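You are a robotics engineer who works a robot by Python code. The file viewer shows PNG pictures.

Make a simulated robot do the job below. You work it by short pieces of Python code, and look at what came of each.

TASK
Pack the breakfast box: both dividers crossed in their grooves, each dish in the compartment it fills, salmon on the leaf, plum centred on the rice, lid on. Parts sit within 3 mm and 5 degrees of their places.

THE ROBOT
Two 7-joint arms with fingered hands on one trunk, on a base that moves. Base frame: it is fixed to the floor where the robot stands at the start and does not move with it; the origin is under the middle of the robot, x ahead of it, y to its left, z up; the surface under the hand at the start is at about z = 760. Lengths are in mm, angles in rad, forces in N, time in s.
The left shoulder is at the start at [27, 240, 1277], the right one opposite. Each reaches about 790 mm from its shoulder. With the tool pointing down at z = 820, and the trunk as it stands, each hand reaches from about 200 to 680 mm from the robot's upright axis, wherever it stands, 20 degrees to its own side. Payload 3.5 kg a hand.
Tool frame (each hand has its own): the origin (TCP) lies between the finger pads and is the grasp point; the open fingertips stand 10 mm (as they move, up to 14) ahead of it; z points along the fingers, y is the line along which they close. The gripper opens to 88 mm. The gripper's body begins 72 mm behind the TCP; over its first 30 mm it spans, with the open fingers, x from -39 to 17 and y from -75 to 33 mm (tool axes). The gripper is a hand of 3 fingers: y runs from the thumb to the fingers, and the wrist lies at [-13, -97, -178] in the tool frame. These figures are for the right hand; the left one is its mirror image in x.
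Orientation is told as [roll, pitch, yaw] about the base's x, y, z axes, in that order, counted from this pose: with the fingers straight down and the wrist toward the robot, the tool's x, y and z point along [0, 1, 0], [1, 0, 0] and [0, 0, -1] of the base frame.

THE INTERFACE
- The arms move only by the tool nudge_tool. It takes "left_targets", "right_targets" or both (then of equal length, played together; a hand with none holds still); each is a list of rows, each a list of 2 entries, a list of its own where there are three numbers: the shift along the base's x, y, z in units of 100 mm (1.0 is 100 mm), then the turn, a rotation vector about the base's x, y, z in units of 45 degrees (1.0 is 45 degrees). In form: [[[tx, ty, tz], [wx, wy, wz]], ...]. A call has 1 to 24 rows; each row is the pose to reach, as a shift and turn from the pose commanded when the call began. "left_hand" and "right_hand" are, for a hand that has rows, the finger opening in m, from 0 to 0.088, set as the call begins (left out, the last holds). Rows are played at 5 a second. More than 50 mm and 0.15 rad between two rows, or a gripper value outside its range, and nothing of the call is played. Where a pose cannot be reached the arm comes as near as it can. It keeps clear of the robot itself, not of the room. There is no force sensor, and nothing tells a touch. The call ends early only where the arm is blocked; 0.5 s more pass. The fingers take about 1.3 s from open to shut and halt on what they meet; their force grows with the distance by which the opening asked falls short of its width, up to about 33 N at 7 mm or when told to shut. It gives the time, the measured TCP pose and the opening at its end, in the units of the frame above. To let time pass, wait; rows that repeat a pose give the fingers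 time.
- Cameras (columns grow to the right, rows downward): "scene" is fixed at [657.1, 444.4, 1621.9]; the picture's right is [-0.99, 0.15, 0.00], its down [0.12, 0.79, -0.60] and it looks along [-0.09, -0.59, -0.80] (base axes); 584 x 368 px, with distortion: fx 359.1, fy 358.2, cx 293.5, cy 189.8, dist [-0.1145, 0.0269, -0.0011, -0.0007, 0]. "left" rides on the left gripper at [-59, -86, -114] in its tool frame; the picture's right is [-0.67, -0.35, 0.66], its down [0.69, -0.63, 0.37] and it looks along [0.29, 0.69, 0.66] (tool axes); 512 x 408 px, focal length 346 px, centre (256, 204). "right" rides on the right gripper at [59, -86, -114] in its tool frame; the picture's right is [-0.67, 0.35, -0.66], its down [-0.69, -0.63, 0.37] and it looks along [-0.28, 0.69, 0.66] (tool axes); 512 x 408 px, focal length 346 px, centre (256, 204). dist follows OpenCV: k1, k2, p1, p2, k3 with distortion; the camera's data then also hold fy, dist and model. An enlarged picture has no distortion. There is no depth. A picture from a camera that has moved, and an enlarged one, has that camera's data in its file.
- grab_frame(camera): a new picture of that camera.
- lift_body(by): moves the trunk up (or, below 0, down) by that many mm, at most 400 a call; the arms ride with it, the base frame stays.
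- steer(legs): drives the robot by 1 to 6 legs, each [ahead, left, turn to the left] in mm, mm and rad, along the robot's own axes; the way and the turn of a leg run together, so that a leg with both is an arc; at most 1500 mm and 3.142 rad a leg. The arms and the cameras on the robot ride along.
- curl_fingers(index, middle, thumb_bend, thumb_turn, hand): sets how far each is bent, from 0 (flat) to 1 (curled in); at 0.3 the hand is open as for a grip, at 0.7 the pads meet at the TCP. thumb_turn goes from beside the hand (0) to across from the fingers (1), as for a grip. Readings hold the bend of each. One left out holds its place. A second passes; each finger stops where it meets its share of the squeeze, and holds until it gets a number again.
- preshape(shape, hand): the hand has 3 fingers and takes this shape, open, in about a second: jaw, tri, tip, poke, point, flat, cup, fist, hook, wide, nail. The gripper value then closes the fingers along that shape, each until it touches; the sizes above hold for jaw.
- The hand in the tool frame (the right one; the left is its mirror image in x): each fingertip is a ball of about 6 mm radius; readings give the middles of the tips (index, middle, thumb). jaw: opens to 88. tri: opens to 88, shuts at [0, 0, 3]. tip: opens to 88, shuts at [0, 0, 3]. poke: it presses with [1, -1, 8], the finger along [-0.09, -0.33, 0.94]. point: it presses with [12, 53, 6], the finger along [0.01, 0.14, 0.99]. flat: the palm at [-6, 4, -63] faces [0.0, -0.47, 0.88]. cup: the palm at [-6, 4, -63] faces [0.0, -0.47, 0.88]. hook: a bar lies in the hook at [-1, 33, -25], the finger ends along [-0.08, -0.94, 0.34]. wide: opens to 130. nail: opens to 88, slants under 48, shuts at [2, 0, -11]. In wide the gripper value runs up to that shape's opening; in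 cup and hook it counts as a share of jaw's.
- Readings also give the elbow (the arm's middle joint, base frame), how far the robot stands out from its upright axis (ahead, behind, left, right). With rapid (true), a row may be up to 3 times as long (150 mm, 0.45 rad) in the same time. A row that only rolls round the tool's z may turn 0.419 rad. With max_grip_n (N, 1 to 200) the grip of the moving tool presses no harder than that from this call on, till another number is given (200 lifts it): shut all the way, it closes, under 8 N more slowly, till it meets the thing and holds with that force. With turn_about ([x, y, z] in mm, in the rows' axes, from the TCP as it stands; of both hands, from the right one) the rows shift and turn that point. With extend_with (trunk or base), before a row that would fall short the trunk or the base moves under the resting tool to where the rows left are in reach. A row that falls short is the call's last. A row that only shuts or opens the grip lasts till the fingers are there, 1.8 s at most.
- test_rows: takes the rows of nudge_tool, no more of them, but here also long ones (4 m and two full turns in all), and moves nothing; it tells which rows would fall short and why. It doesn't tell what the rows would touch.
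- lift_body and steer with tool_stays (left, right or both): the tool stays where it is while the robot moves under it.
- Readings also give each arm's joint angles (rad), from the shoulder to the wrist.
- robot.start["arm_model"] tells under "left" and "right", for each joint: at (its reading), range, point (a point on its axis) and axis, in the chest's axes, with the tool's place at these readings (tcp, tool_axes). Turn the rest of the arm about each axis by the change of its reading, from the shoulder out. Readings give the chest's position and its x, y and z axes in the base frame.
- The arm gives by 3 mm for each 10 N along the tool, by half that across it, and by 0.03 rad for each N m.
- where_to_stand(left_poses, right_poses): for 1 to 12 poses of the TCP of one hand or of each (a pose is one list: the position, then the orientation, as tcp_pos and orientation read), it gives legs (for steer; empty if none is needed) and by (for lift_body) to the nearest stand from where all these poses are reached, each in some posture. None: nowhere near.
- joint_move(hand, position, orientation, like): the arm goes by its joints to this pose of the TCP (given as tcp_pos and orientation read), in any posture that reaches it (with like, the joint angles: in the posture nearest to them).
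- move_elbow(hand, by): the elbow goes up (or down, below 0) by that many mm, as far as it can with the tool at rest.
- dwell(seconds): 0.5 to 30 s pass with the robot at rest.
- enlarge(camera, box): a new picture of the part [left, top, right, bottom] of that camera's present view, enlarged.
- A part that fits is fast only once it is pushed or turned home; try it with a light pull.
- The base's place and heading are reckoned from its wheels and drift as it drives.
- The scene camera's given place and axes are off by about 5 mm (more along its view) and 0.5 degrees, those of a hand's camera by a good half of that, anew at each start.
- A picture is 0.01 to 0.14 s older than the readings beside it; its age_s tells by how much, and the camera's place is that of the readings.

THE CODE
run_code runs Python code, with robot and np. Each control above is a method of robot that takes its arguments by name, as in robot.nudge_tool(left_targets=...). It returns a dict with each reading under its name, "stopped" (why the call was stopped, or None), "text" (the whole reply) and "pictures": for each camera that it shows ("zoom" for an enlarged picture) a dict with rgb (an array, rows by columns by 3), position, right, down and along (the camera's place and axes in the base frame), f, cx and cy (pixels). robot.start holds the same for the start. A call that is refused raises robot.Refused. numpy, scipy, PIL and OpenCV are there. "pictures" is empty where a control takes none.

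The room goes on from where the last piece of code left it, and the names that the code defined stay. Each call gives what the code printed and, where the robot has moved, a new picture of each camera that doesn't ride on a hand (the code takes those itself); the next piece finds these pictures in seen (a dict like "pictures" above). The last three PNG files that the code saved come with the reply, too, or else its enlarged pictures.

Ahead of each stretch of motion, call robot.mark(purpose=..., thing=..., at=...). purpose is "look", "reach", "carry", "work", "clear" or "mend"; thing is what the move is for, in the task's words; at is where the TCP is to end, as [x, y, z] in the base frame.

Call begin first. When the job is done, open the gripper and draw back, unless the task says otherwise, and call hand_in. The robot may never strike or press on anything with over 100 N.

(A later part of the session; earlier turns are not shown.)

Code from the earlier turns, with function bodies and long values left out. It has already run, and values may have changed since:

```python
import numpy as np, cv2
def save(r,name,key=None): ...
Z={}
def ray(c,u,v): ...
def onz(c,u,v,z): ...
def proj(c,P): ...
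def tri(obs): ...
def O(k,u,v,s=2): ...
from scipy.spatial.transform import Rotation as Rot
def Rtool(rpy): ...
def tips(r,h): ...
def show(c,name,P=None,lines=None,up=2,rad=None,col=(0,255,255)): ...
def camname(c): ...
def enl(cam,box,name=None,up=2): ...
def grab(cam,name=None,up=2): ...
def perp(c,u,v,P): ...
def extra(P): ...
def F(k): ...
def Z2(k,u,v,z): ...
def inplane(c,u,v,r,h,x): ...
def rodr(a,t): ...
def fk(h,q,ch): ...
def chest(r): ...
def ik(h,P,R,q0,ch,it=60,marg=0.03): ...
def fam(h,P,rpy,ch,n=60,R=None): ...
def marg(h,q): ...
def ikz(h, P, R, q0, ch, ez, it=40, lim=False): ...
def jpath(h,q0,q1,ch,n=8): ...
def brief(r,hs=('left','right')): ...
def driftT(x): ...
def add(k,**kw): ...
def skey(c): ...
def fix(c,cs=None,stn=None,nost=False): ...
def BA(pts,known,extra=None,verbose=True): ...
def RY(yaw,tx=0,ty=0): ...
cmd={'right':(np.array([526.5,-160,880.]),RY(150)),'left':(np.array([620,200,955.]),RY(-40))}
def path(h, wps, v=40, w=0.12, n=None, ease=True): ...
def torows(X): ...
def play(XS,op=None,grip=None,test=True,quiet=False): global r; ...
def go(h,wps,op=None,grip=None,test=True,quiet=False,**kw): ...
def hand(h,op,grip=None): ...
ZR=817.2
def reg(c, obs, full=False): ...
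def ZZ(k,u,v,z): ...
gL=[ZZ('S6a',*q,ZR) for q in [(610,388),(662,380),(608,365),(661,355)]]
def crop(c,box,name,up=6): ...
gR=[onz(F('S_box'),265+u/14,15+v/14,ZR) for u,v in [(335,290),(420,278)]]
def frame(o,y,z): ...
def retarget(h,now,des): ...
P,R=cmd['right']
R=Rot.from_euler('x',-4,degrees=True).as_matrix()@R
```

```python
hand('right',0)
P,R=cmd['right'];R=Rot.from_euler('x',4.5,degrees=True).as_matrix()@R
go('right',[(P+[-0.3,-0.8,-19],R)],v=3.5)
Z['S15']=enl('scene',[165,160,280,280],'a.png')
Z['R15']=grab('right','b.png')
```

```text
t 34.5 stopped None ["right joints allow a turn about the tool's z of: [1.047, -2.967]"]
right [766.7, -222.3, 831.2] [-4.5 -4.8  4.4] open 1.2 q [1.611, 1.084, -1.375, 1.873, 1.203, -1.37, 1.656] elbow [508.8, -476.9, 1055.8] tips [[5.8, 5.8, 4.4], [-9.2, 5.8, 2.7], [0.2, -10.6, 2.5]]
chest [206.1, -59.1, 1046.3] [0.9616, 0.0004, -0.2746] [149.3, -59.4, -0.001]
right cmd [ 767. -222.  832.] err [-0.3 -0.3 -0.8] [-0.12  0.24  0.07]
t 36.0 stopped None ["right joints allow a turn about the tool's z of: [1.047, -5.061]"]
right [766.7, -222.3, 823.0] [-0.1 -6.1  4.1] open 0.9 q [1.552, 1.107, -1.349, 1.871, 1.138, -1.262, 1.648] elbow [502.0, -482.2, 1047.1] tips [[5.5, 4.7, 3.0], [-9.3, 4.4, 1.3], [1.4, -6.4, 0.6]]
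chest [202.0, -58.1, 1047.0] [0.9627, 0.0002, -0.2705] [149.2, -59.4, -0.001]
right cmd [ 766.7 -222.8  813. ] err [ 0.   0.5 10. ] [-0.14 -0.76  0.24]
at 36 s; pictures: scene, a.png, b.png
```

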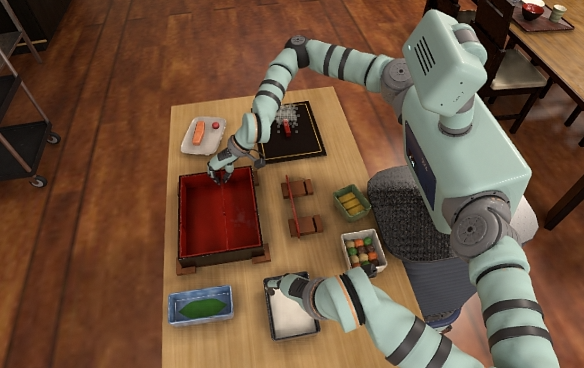

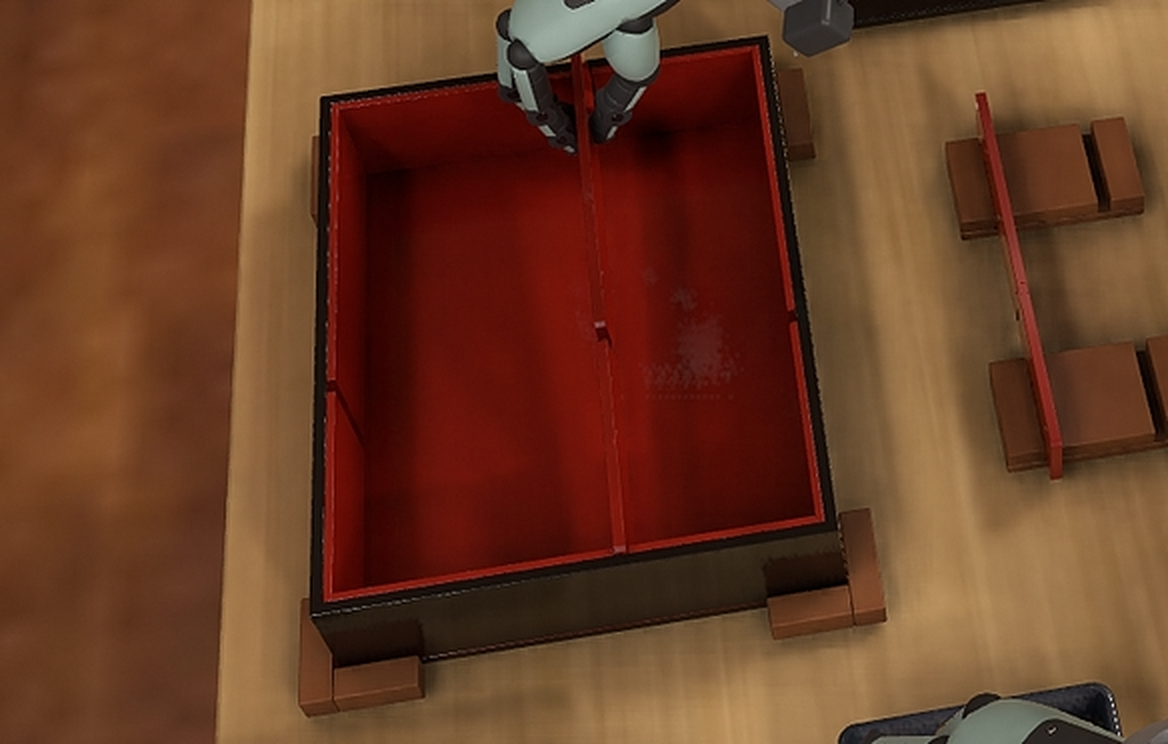

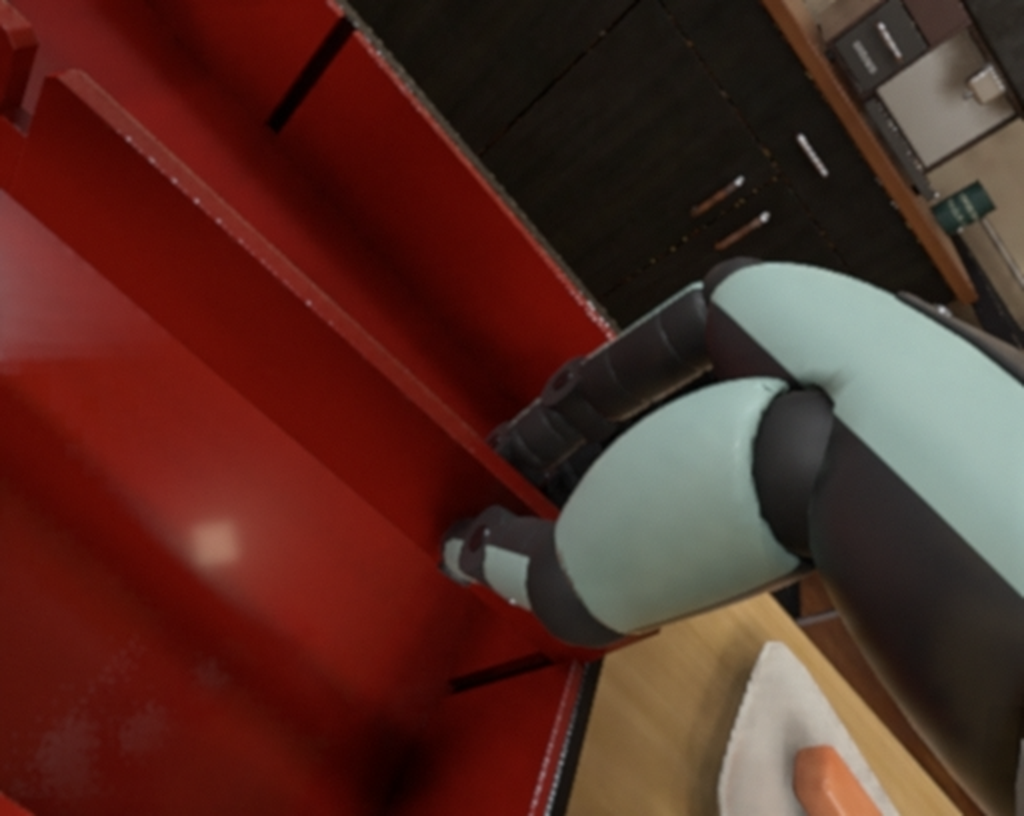

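```python
Z['R15b']=enl('right',[215,280,345,375],'a.png')
Z['S15a']=enl('scene',[205,232,245,268],'b.png')
Z['S15b']=enl('scene',[203,156,243,192],'c.png')
```

```text
at 36 s; pictures: a.png, b.png, c.png
```

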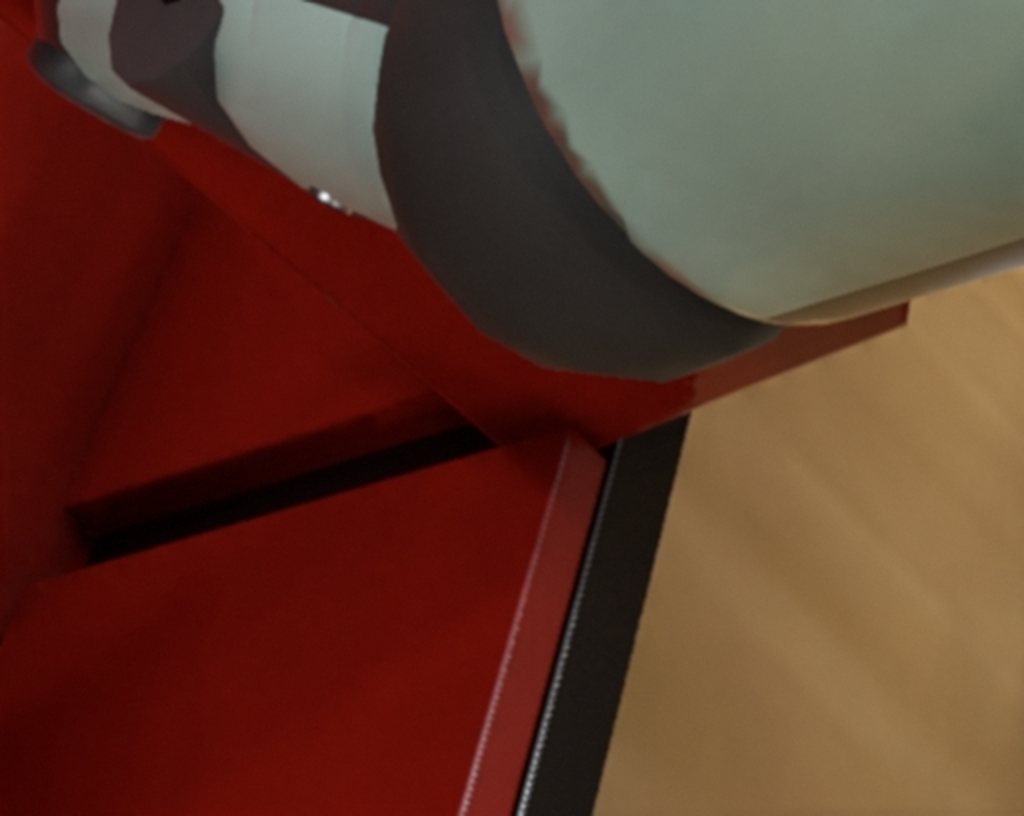

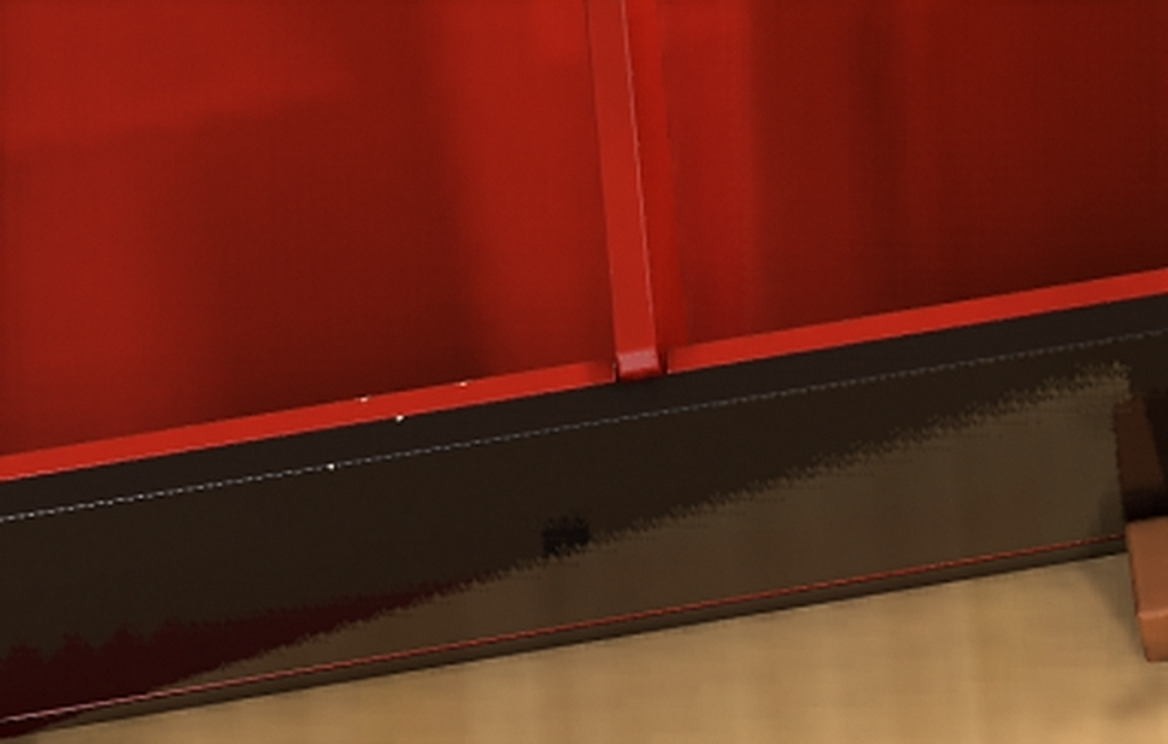

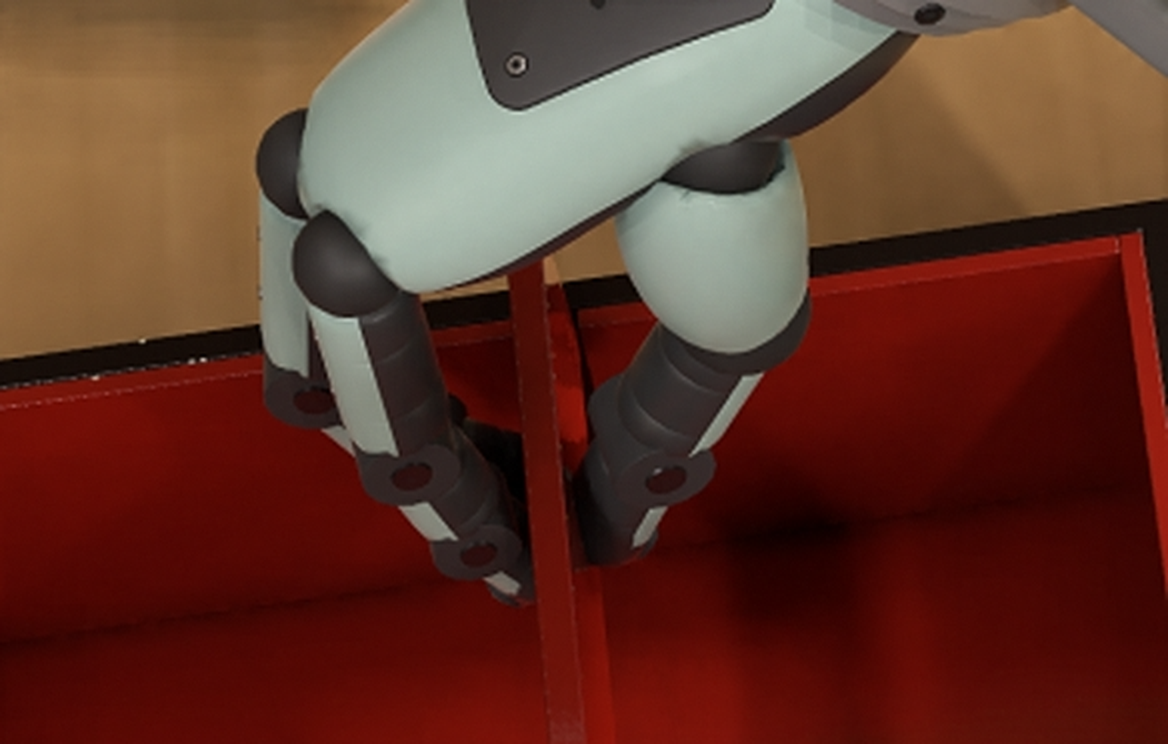

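```python
P,R=cmd['right']
go('right',[(P+[-3,0,0],R)],v=1.5)
Z['S16']=enl('scene',[165,160,280,280],'a.png')
Z['R16b']=enl('right',[215,280,345,375],'b.png')
```

```text
t 36.6 stopped None ["right joints allow a turn about the tool's z of: [1.047, -5.061]"]
right [766.4, -222.1, 823.2] [ 0.1 -6.2  4.1] open 1.1 q [1.55, 1.11, -1.347, 1.881, 1.133, -1.265, 1.656] elbow [501.2, -483.8, 1044.5] tips [[5.5, 4.7, 3.0], [-9.7, 5.3, 2.7], [1.6, -5.1, 1.2]]
chest [204.5, -58.9, 1046.6] [0.9623, 0.0003, -0.2718] [149.3, -59.4, -0.001]
right cmd [ 763.7 -222.8  813. ] err [ 2.7  0.7 10.2] [-0.02 -0.87  0.25]
at 37 s; pictures: scene, a.png, b.png
```

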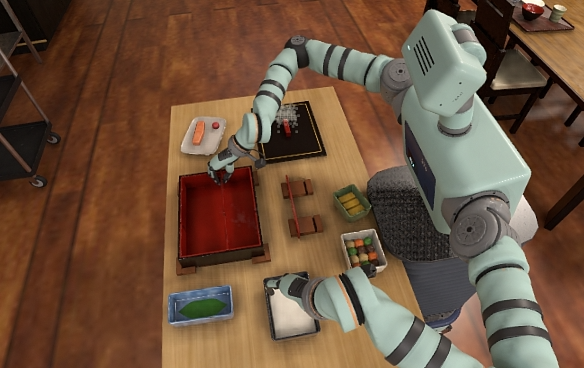

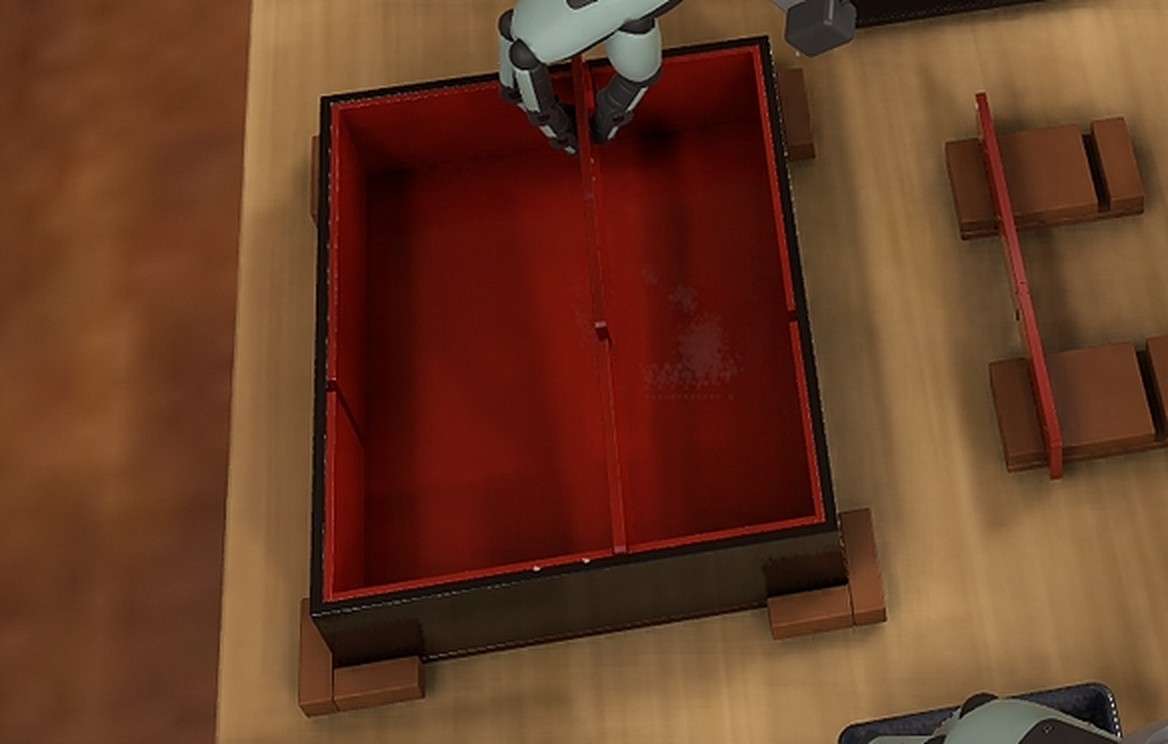

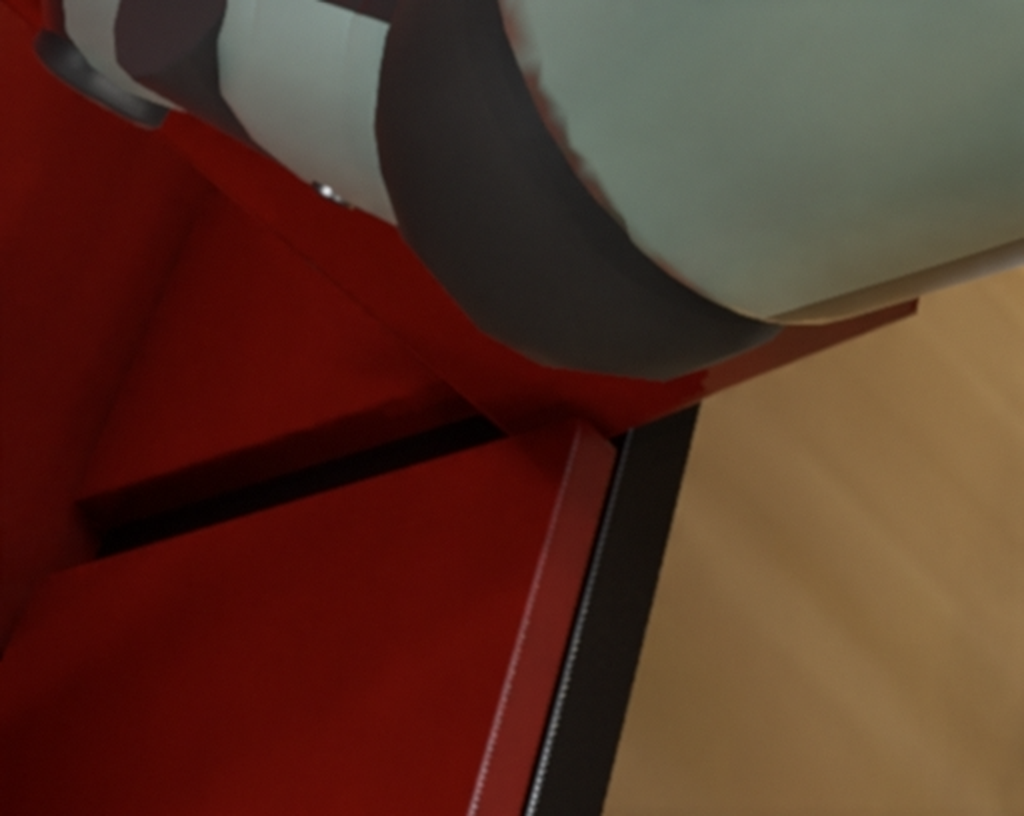

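```python
robot.mark(purpose='mend',thing='long divider',at=[767.3,-243,835])
P,R=cmd['right']
go('right',[(P+[3,0.5,10],R)],v=5,quiet=True)
R=Rot.from_euler('x',-3,degrees=True).as_matrix()@R
go('right',[([767,-228,840],R,10),([767.4,-243,855],R,10)],op=12,quiet=True)
go('right',[([767.4,-243,851],R)],op=0,v=1.4)
Z['S17']=enl('scene',[203,146,243,182],'a.png')
Z['R17']=grab('right','b.png')
```

```text
t 39.7 stopped None ["right joints allow a turn about the tool's z of: [1.745, -2.618]"]
right [767.3, -243.3, 851.1] [-2.9 -4.9  4.3] open 0.2 q [1.607, 1.169, -1.333, 1.895, 1.248, -1.323, 1.583] elbow [492.7, -490.0, 1066.1] tips [[4.7, 3.0, 3.4], [-8.8, 3.0, 3.1], [0.3, -5.4, 2.1]]
chest [206.1, -59.6, 1046.1] [0.9616, 0.0004, -0.2744] [149.2, -59.4, -0.001]
right cmd [ 767.4 -243.   851. ] err [-0.1 -0.3  0.1] [-0.01  0.18  0.15]
at 40 s; pictures: scene, a.png, b.png
```

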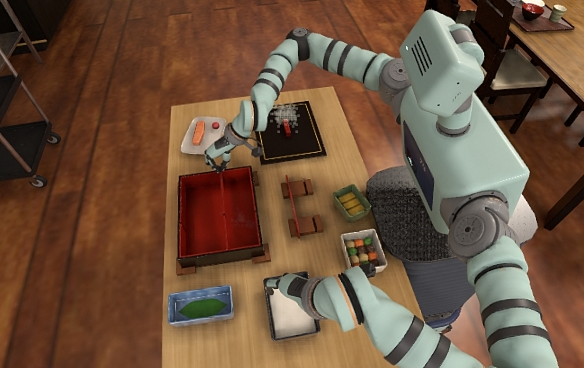

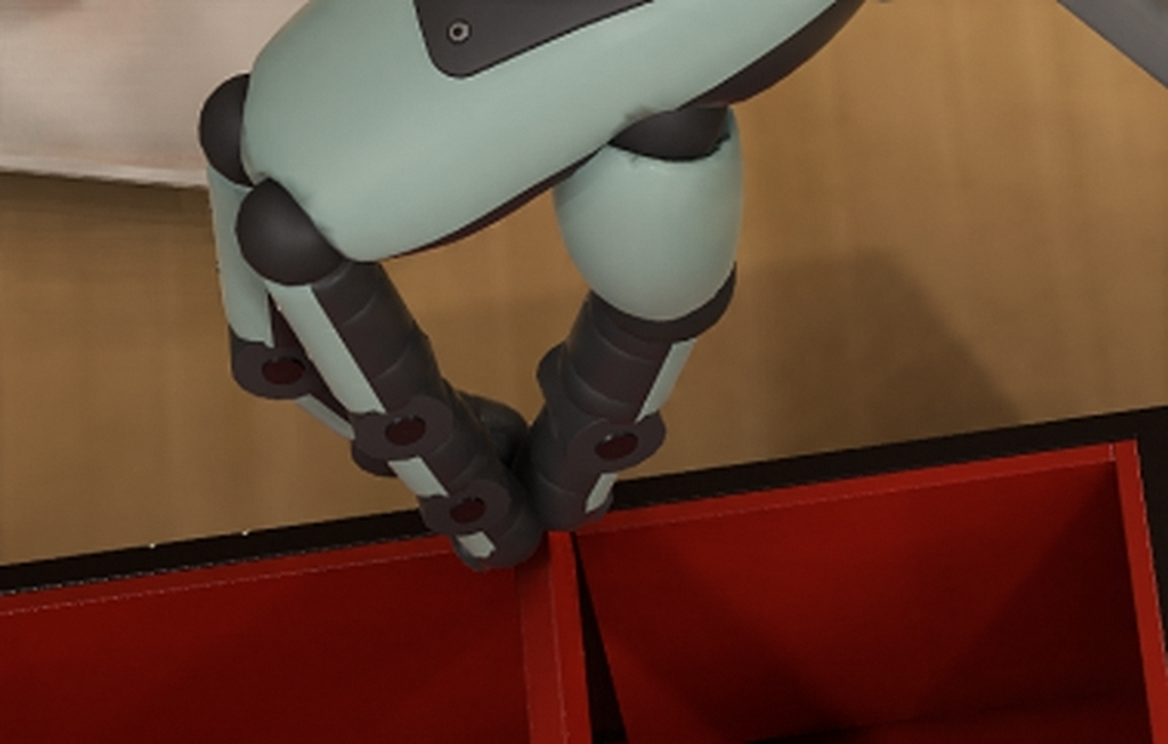

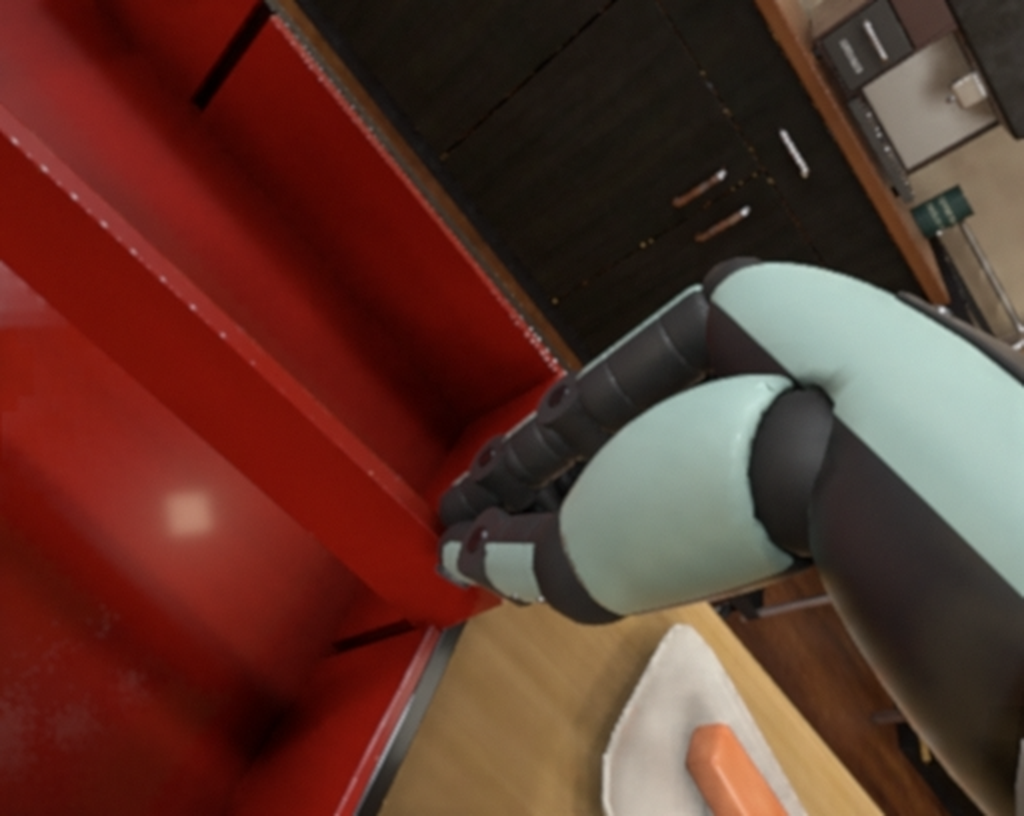

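```python
P,R=cmd['right']
go('right',[([767.4,-243,833.5],R)],v=3.5)
Z['S18']=enl('scene',[165,150,280,280],'a.png')
Z['R18']=grab('right','b.png')
```

```text
t 40.9 stopped None ["right joints allow a turn about the tool's z of: [1.047, -2.793]"]
right [766.4, -244.1, 848.1] [-2.9 -5.8  4.4] open 0.2 q [1.609, 1.161, -1.361, 1.883, 1.215, -1.295, 1.592] elbow [494.7, -487.8, 1064.5] tips [[5.2, -3.2, 2.6], [-10.2, -0.2, 1.6], [-2.0, 2.5, 0.4]]
chest [202.5, -58.8, 1047.4] [0.9631, 0.0, -0.2691] [149.3, -59.4, -0.001]
right cmd [ 767.4 -243.   833.5] err [-1.  -1.1 14.6] [-0.01 -0.68  0.26]
at 41 s; pictures: scene, a.png, b.png
```

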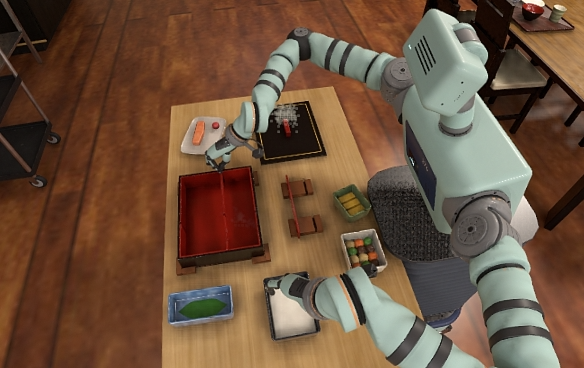

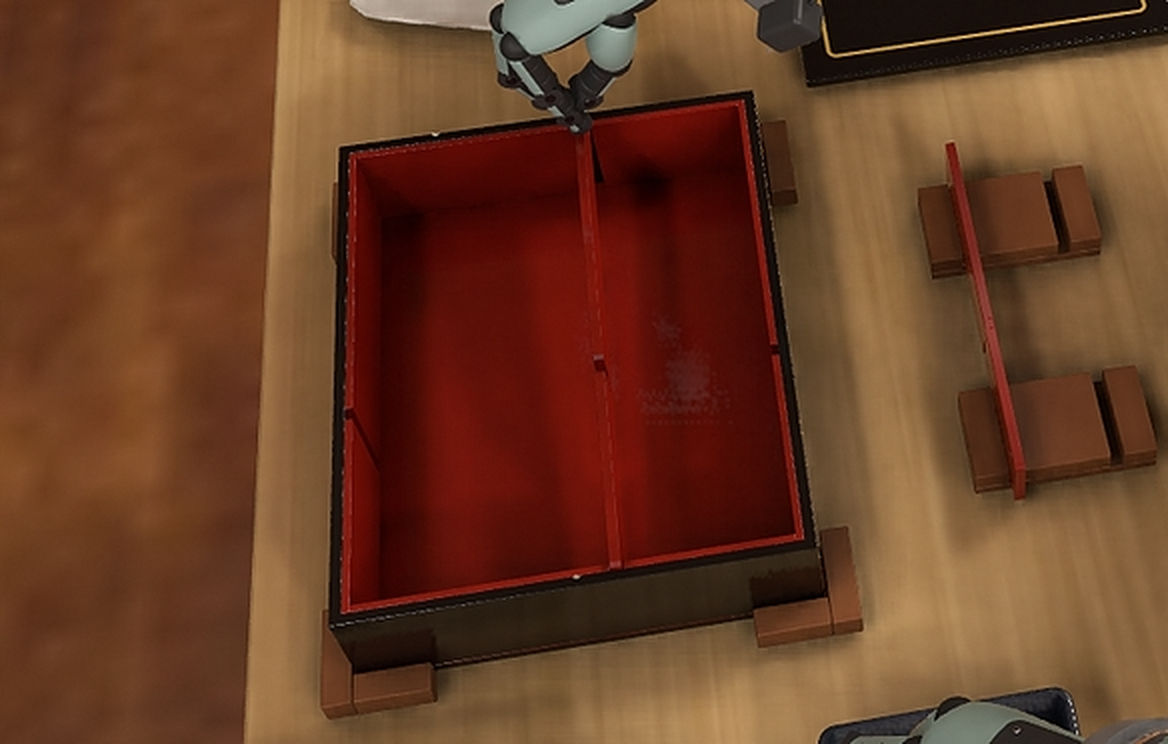

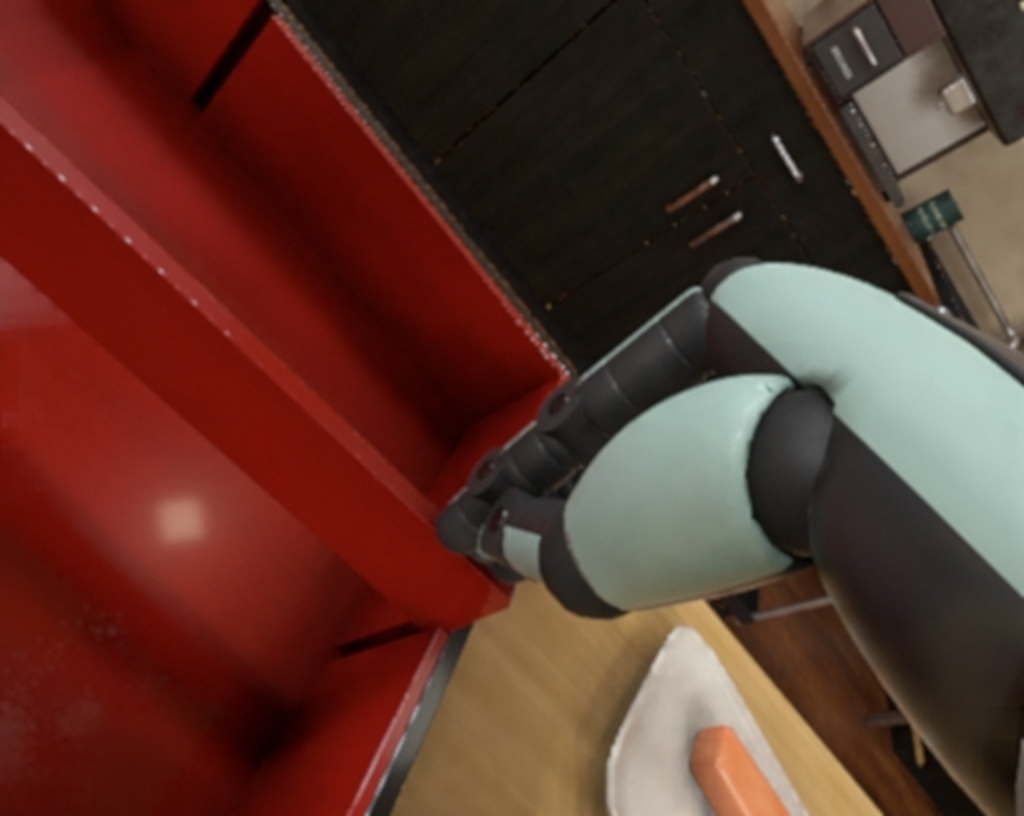

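```python
def onplane(c,u,v,P0,n):
    o,d=ray(c,u/2,v/2);n=np.array(n,float);return o+d*((np.array(P0)-o)@n)/(d@n)
Z['S18a']=enl('scene',[215,243,235,259],'a.png')
Z['L18a']=enl('left',[280,85,315,114],'b.png')
Z['R18b']=enl('right',[160,275,270,345],'c.png')
```

```text
at 41 s; pictures: a.png, b.png, c.png
```

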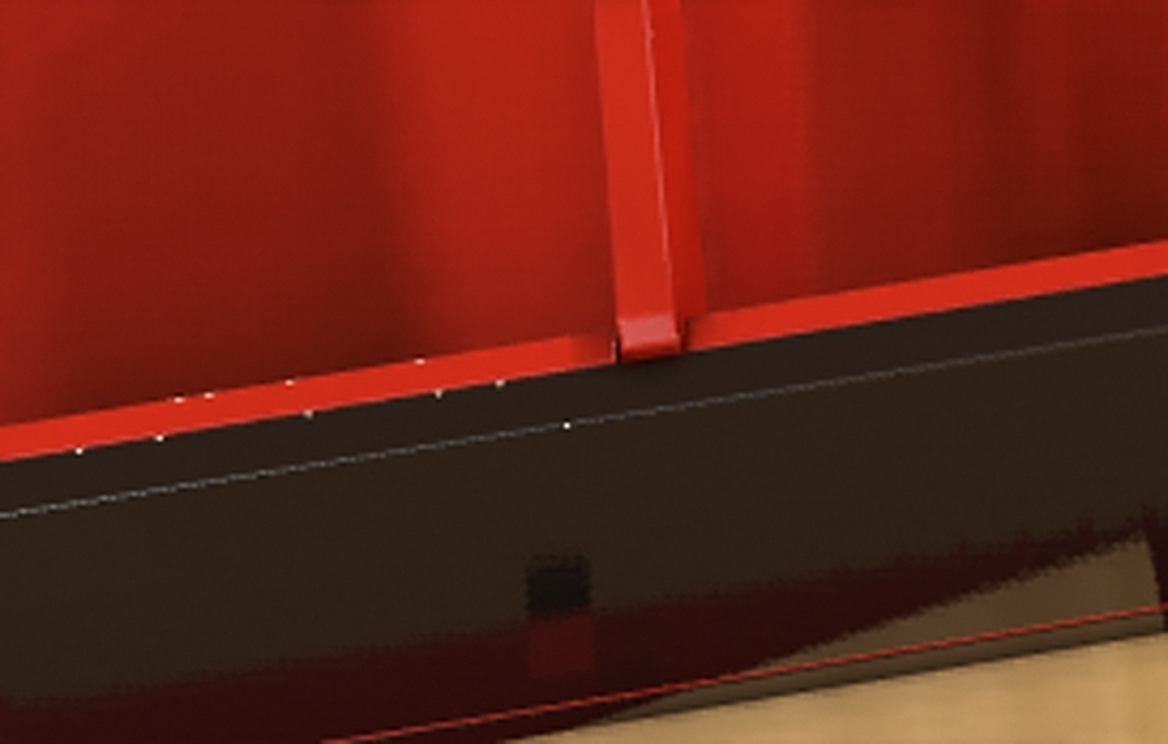

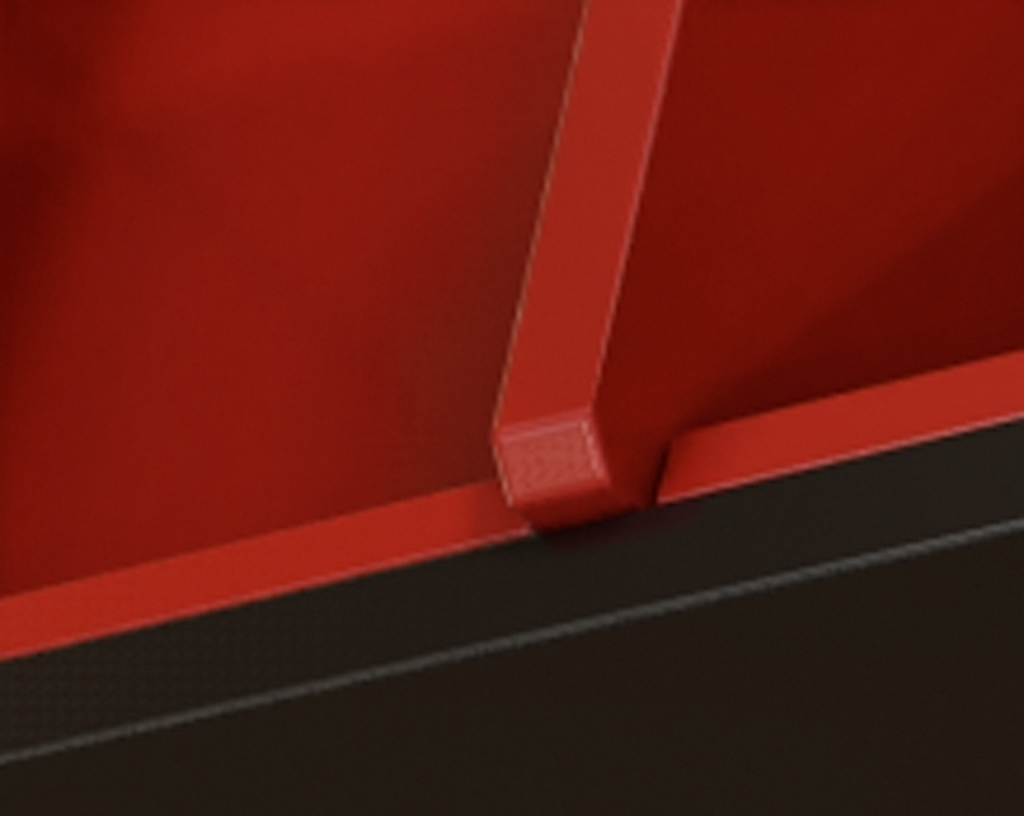

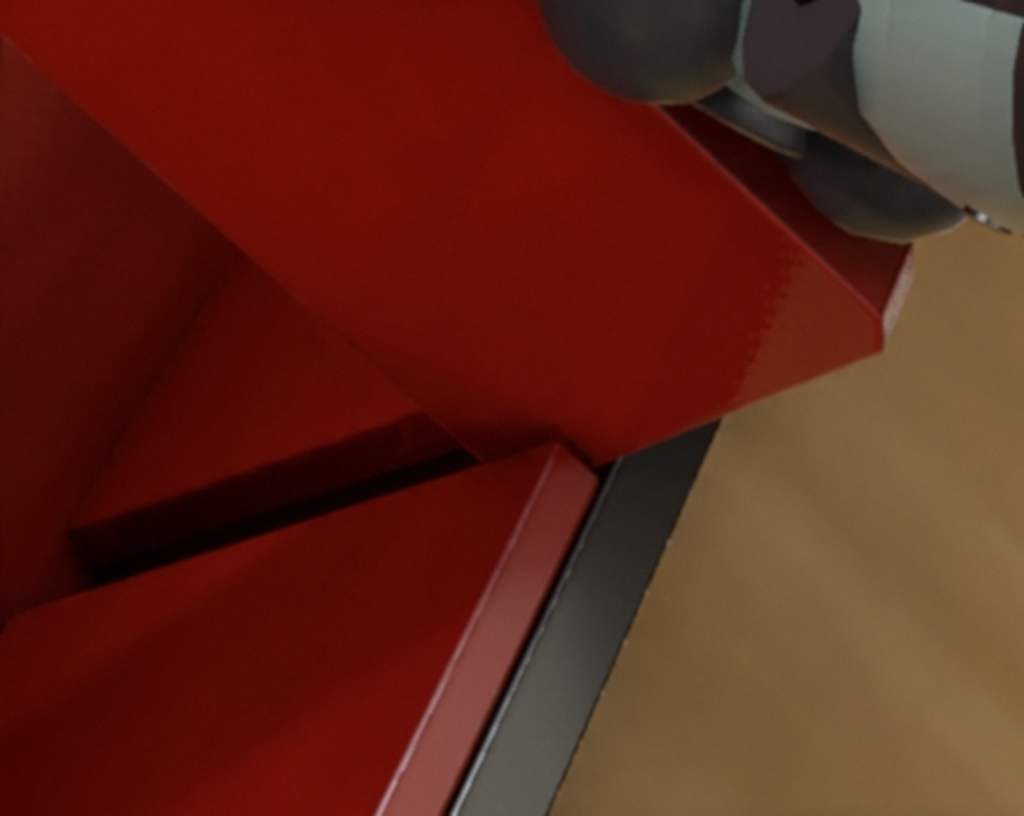

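```python
gL2=[ZZ('S18a',*q,ZR) for q in [(614,362),(686,349),(686,319)]];print(np.round(gL2,1))
cL=reg(Z['L18a'],[(657,503,gL2[1]),(673,440,gL2[2])])
for a,b in zip([(618,320),(674,314),(622,346),(678,340)],[(492,432),(592,408),(507,510),(611,486)]):
    print(tri([(F('S18a'),a[0]/2,a[1]/2),(cL,b[0]/2,b[1]/2)]))
dx=gL2[1]-gL[1];print(dx)
cR=reg(Z['R18b'],[(598,480,gR[1]+dx*[0,1,0]+[-0.5,0,0]),(556,443,gR[1]+dx*[0,1,0]+[-0.5,3.2,0])])
for xx in [765,766]:
  print([onplane(cR,u,v,[xx,-262,820],[1,0.022,0]).round(1) for u,v in [(882,318),(882,350),(720,416),(610,460),(478,460),(240,248),(5,40),(665,112)]])
print(onplane(cR,70,532,[770.4,-262,820],[1,0.022,0]),onplane(cR,2,620,[764.4,-262,820],[1,0.022,0]))
```

```text
[[765.8  -0.4 817.2]
 [759.6  -0.7 817.2]
 [759.4  -3.6 817.2]]
reg [-0.4 -0.2 -0.2  0.1  0.8 -1. ] [0.09, 0.12]
(array([764.7,  -1.8, 822.2]), [0.0, 0.0])
(array([759.8,  -1.9, 821.9]), [0.2, 0.2])
(array([764.8,  -0. , 820. ]), [0.3, 0.3])
(array([760. ,  -0.3, 819.5]), [0.2, 0.2])
[ 0.43656054 -0.9003641   0.        ]
reg [-1.1  0.4 -1.   0.5  0.2 -0.5] [0.15, 0.06]
[array([ 764.9, -259.6,  841.4]), array([ 765. , -261.4,  839.8]), array([ 765. , -262.2,  827.6]), array([ 765. , -262.8,  818.7]), array([ 765. , -260.2,  810.7]), array([ 764.6, -242.5,  809.4]), array([ 764.2, -225.9,  808.1]), array([ 764.6, -244.4,  840.4])]
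[array([ 766. , -260.3,  840.3]), array([ 766. , -262.2,  838.7]), array([ 766. , -263. ,  826.4]), array([ 766. , -263.6,  817.4]), array([ 766. , -260.9,  809.2]), array([ 765.6, -243. ,  808. ]), array([ 765.2, -226.3,  806.7]), array([ 765.6, -245. ,  839.2])]
[ 770.35164777 -259.80217117  767.97233898] [ 764.3567599  -260.03454084  765.85134892]
at 41 s; pictures: none, as the robot has not moved
```

```python
P,R=cmd['right']
go('right',[([767.4,-242.5,827],R)],v=2.2)
Z['S19']=enl('scene',[165,150,280,280],'a.png')
Z['R19']=grab('right','b.png')
```

```text
t 42.1 stopped None ["right joints allow a turn about the tool's z of: [1.047, -3.142]"]
right [767.6, -244.0, 826.7] [-2.9 -4.9  4.4] open 0.2 q [1.58, 1.148, -1.372, 1.881, 1.176, -1.279, 1.606] elbow [497.3, -489.7, 1055.9] tips [[5.2, -3.2, 2.6], [-9.9, 1.1, 1.5], [-2.0, 2.5, 0.4]]
chest [206.6, -57.3, 1046.3] [0.9617, 0.0004, -0.2742] [149.2, -59.3, -0.001]
right cmd [ 767.4 -242.5  827. ] err [ 0.2 -1.5 -0.3] [-0.01  0.18  0.27]
at 42 s; pictures: scene, a.png, b.png
```

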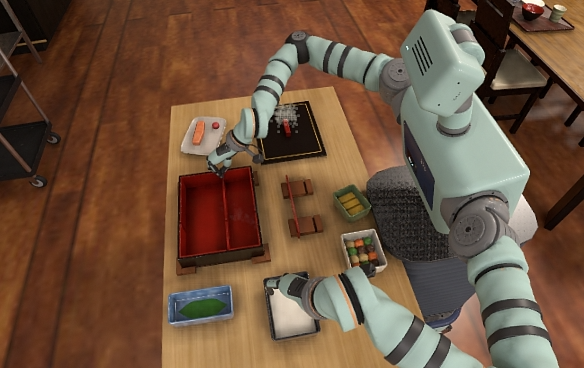

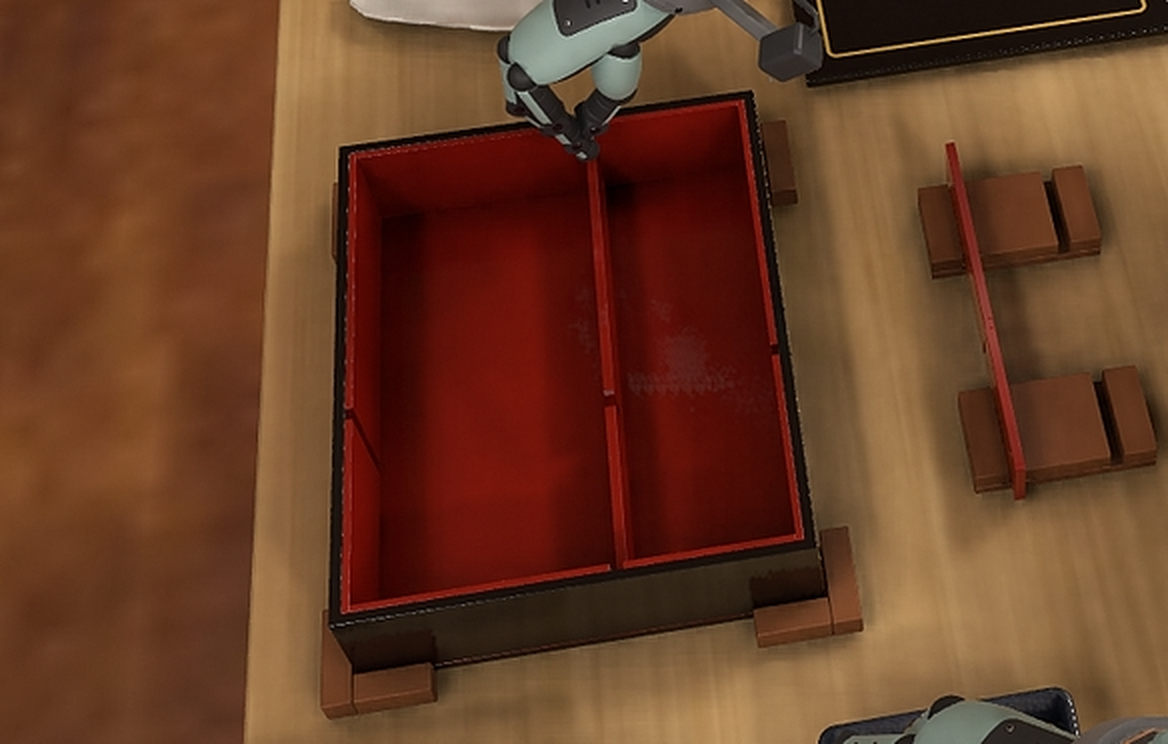

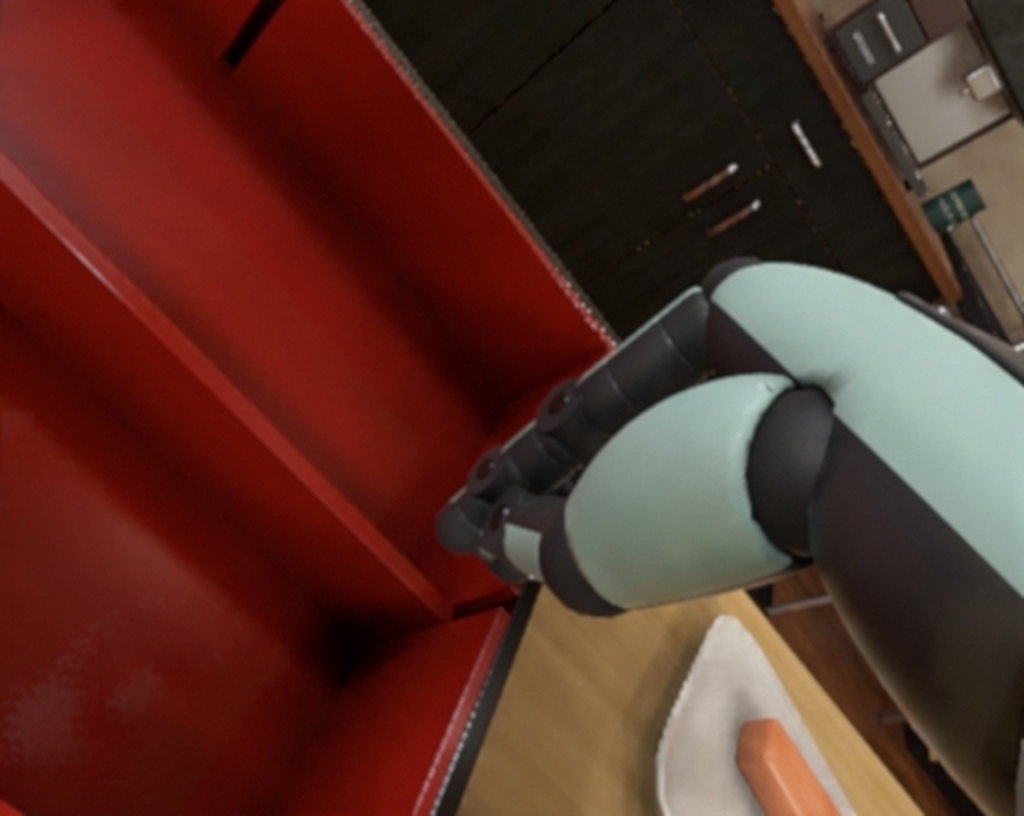

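```python
Z['R19s']=enl('right',[315,295,445,408])
robot.mark(purpose='reach',thing='short divider',at=[578,-138,791])
Rg=RY(3.9,0,-5.3)
go('right',[([750,-232,848],Rg,18),([620,-160,850],Rg,40),([578,-138,822],Rg,25),([578,-138,791],Rg,10)],op=26)
Z['S20']=enl('scene',[165,160,280,280],'a.png')
Z['R20']=grab('right','b.png')
Z['S20b']=enl('scene',[265,165,335,245],'c.png')
```

```text
t 45.5 stopped None ["right joints allow a turn about the tool's z of: [0.175, -1.222]"]
right [579.4, -137.4, 789.5] [-0.6 -5.   4.1] open 24.6 q [1.606, 0.89, -1.559, 2.44, 1.21, -1.976, 2.56] elbow [533.9, -428.8, 1030.3] tips [[6.1, 18.5, 4.5], [-8.8, 19.0, 3.7], [-0.4, -19.7, 2.3]]
chest [206.0, -59.2, 1046.1] [0.9615, 0.0003, -0.2747] [149.2, -59.4, -0.001]
right cmd [ 578. -138.  791.] err [ 1.4  0.6 -1.5] [-0.29  0.28  0.13]
at 45 s; pictures: scene, a.png, b.png, c.png
```

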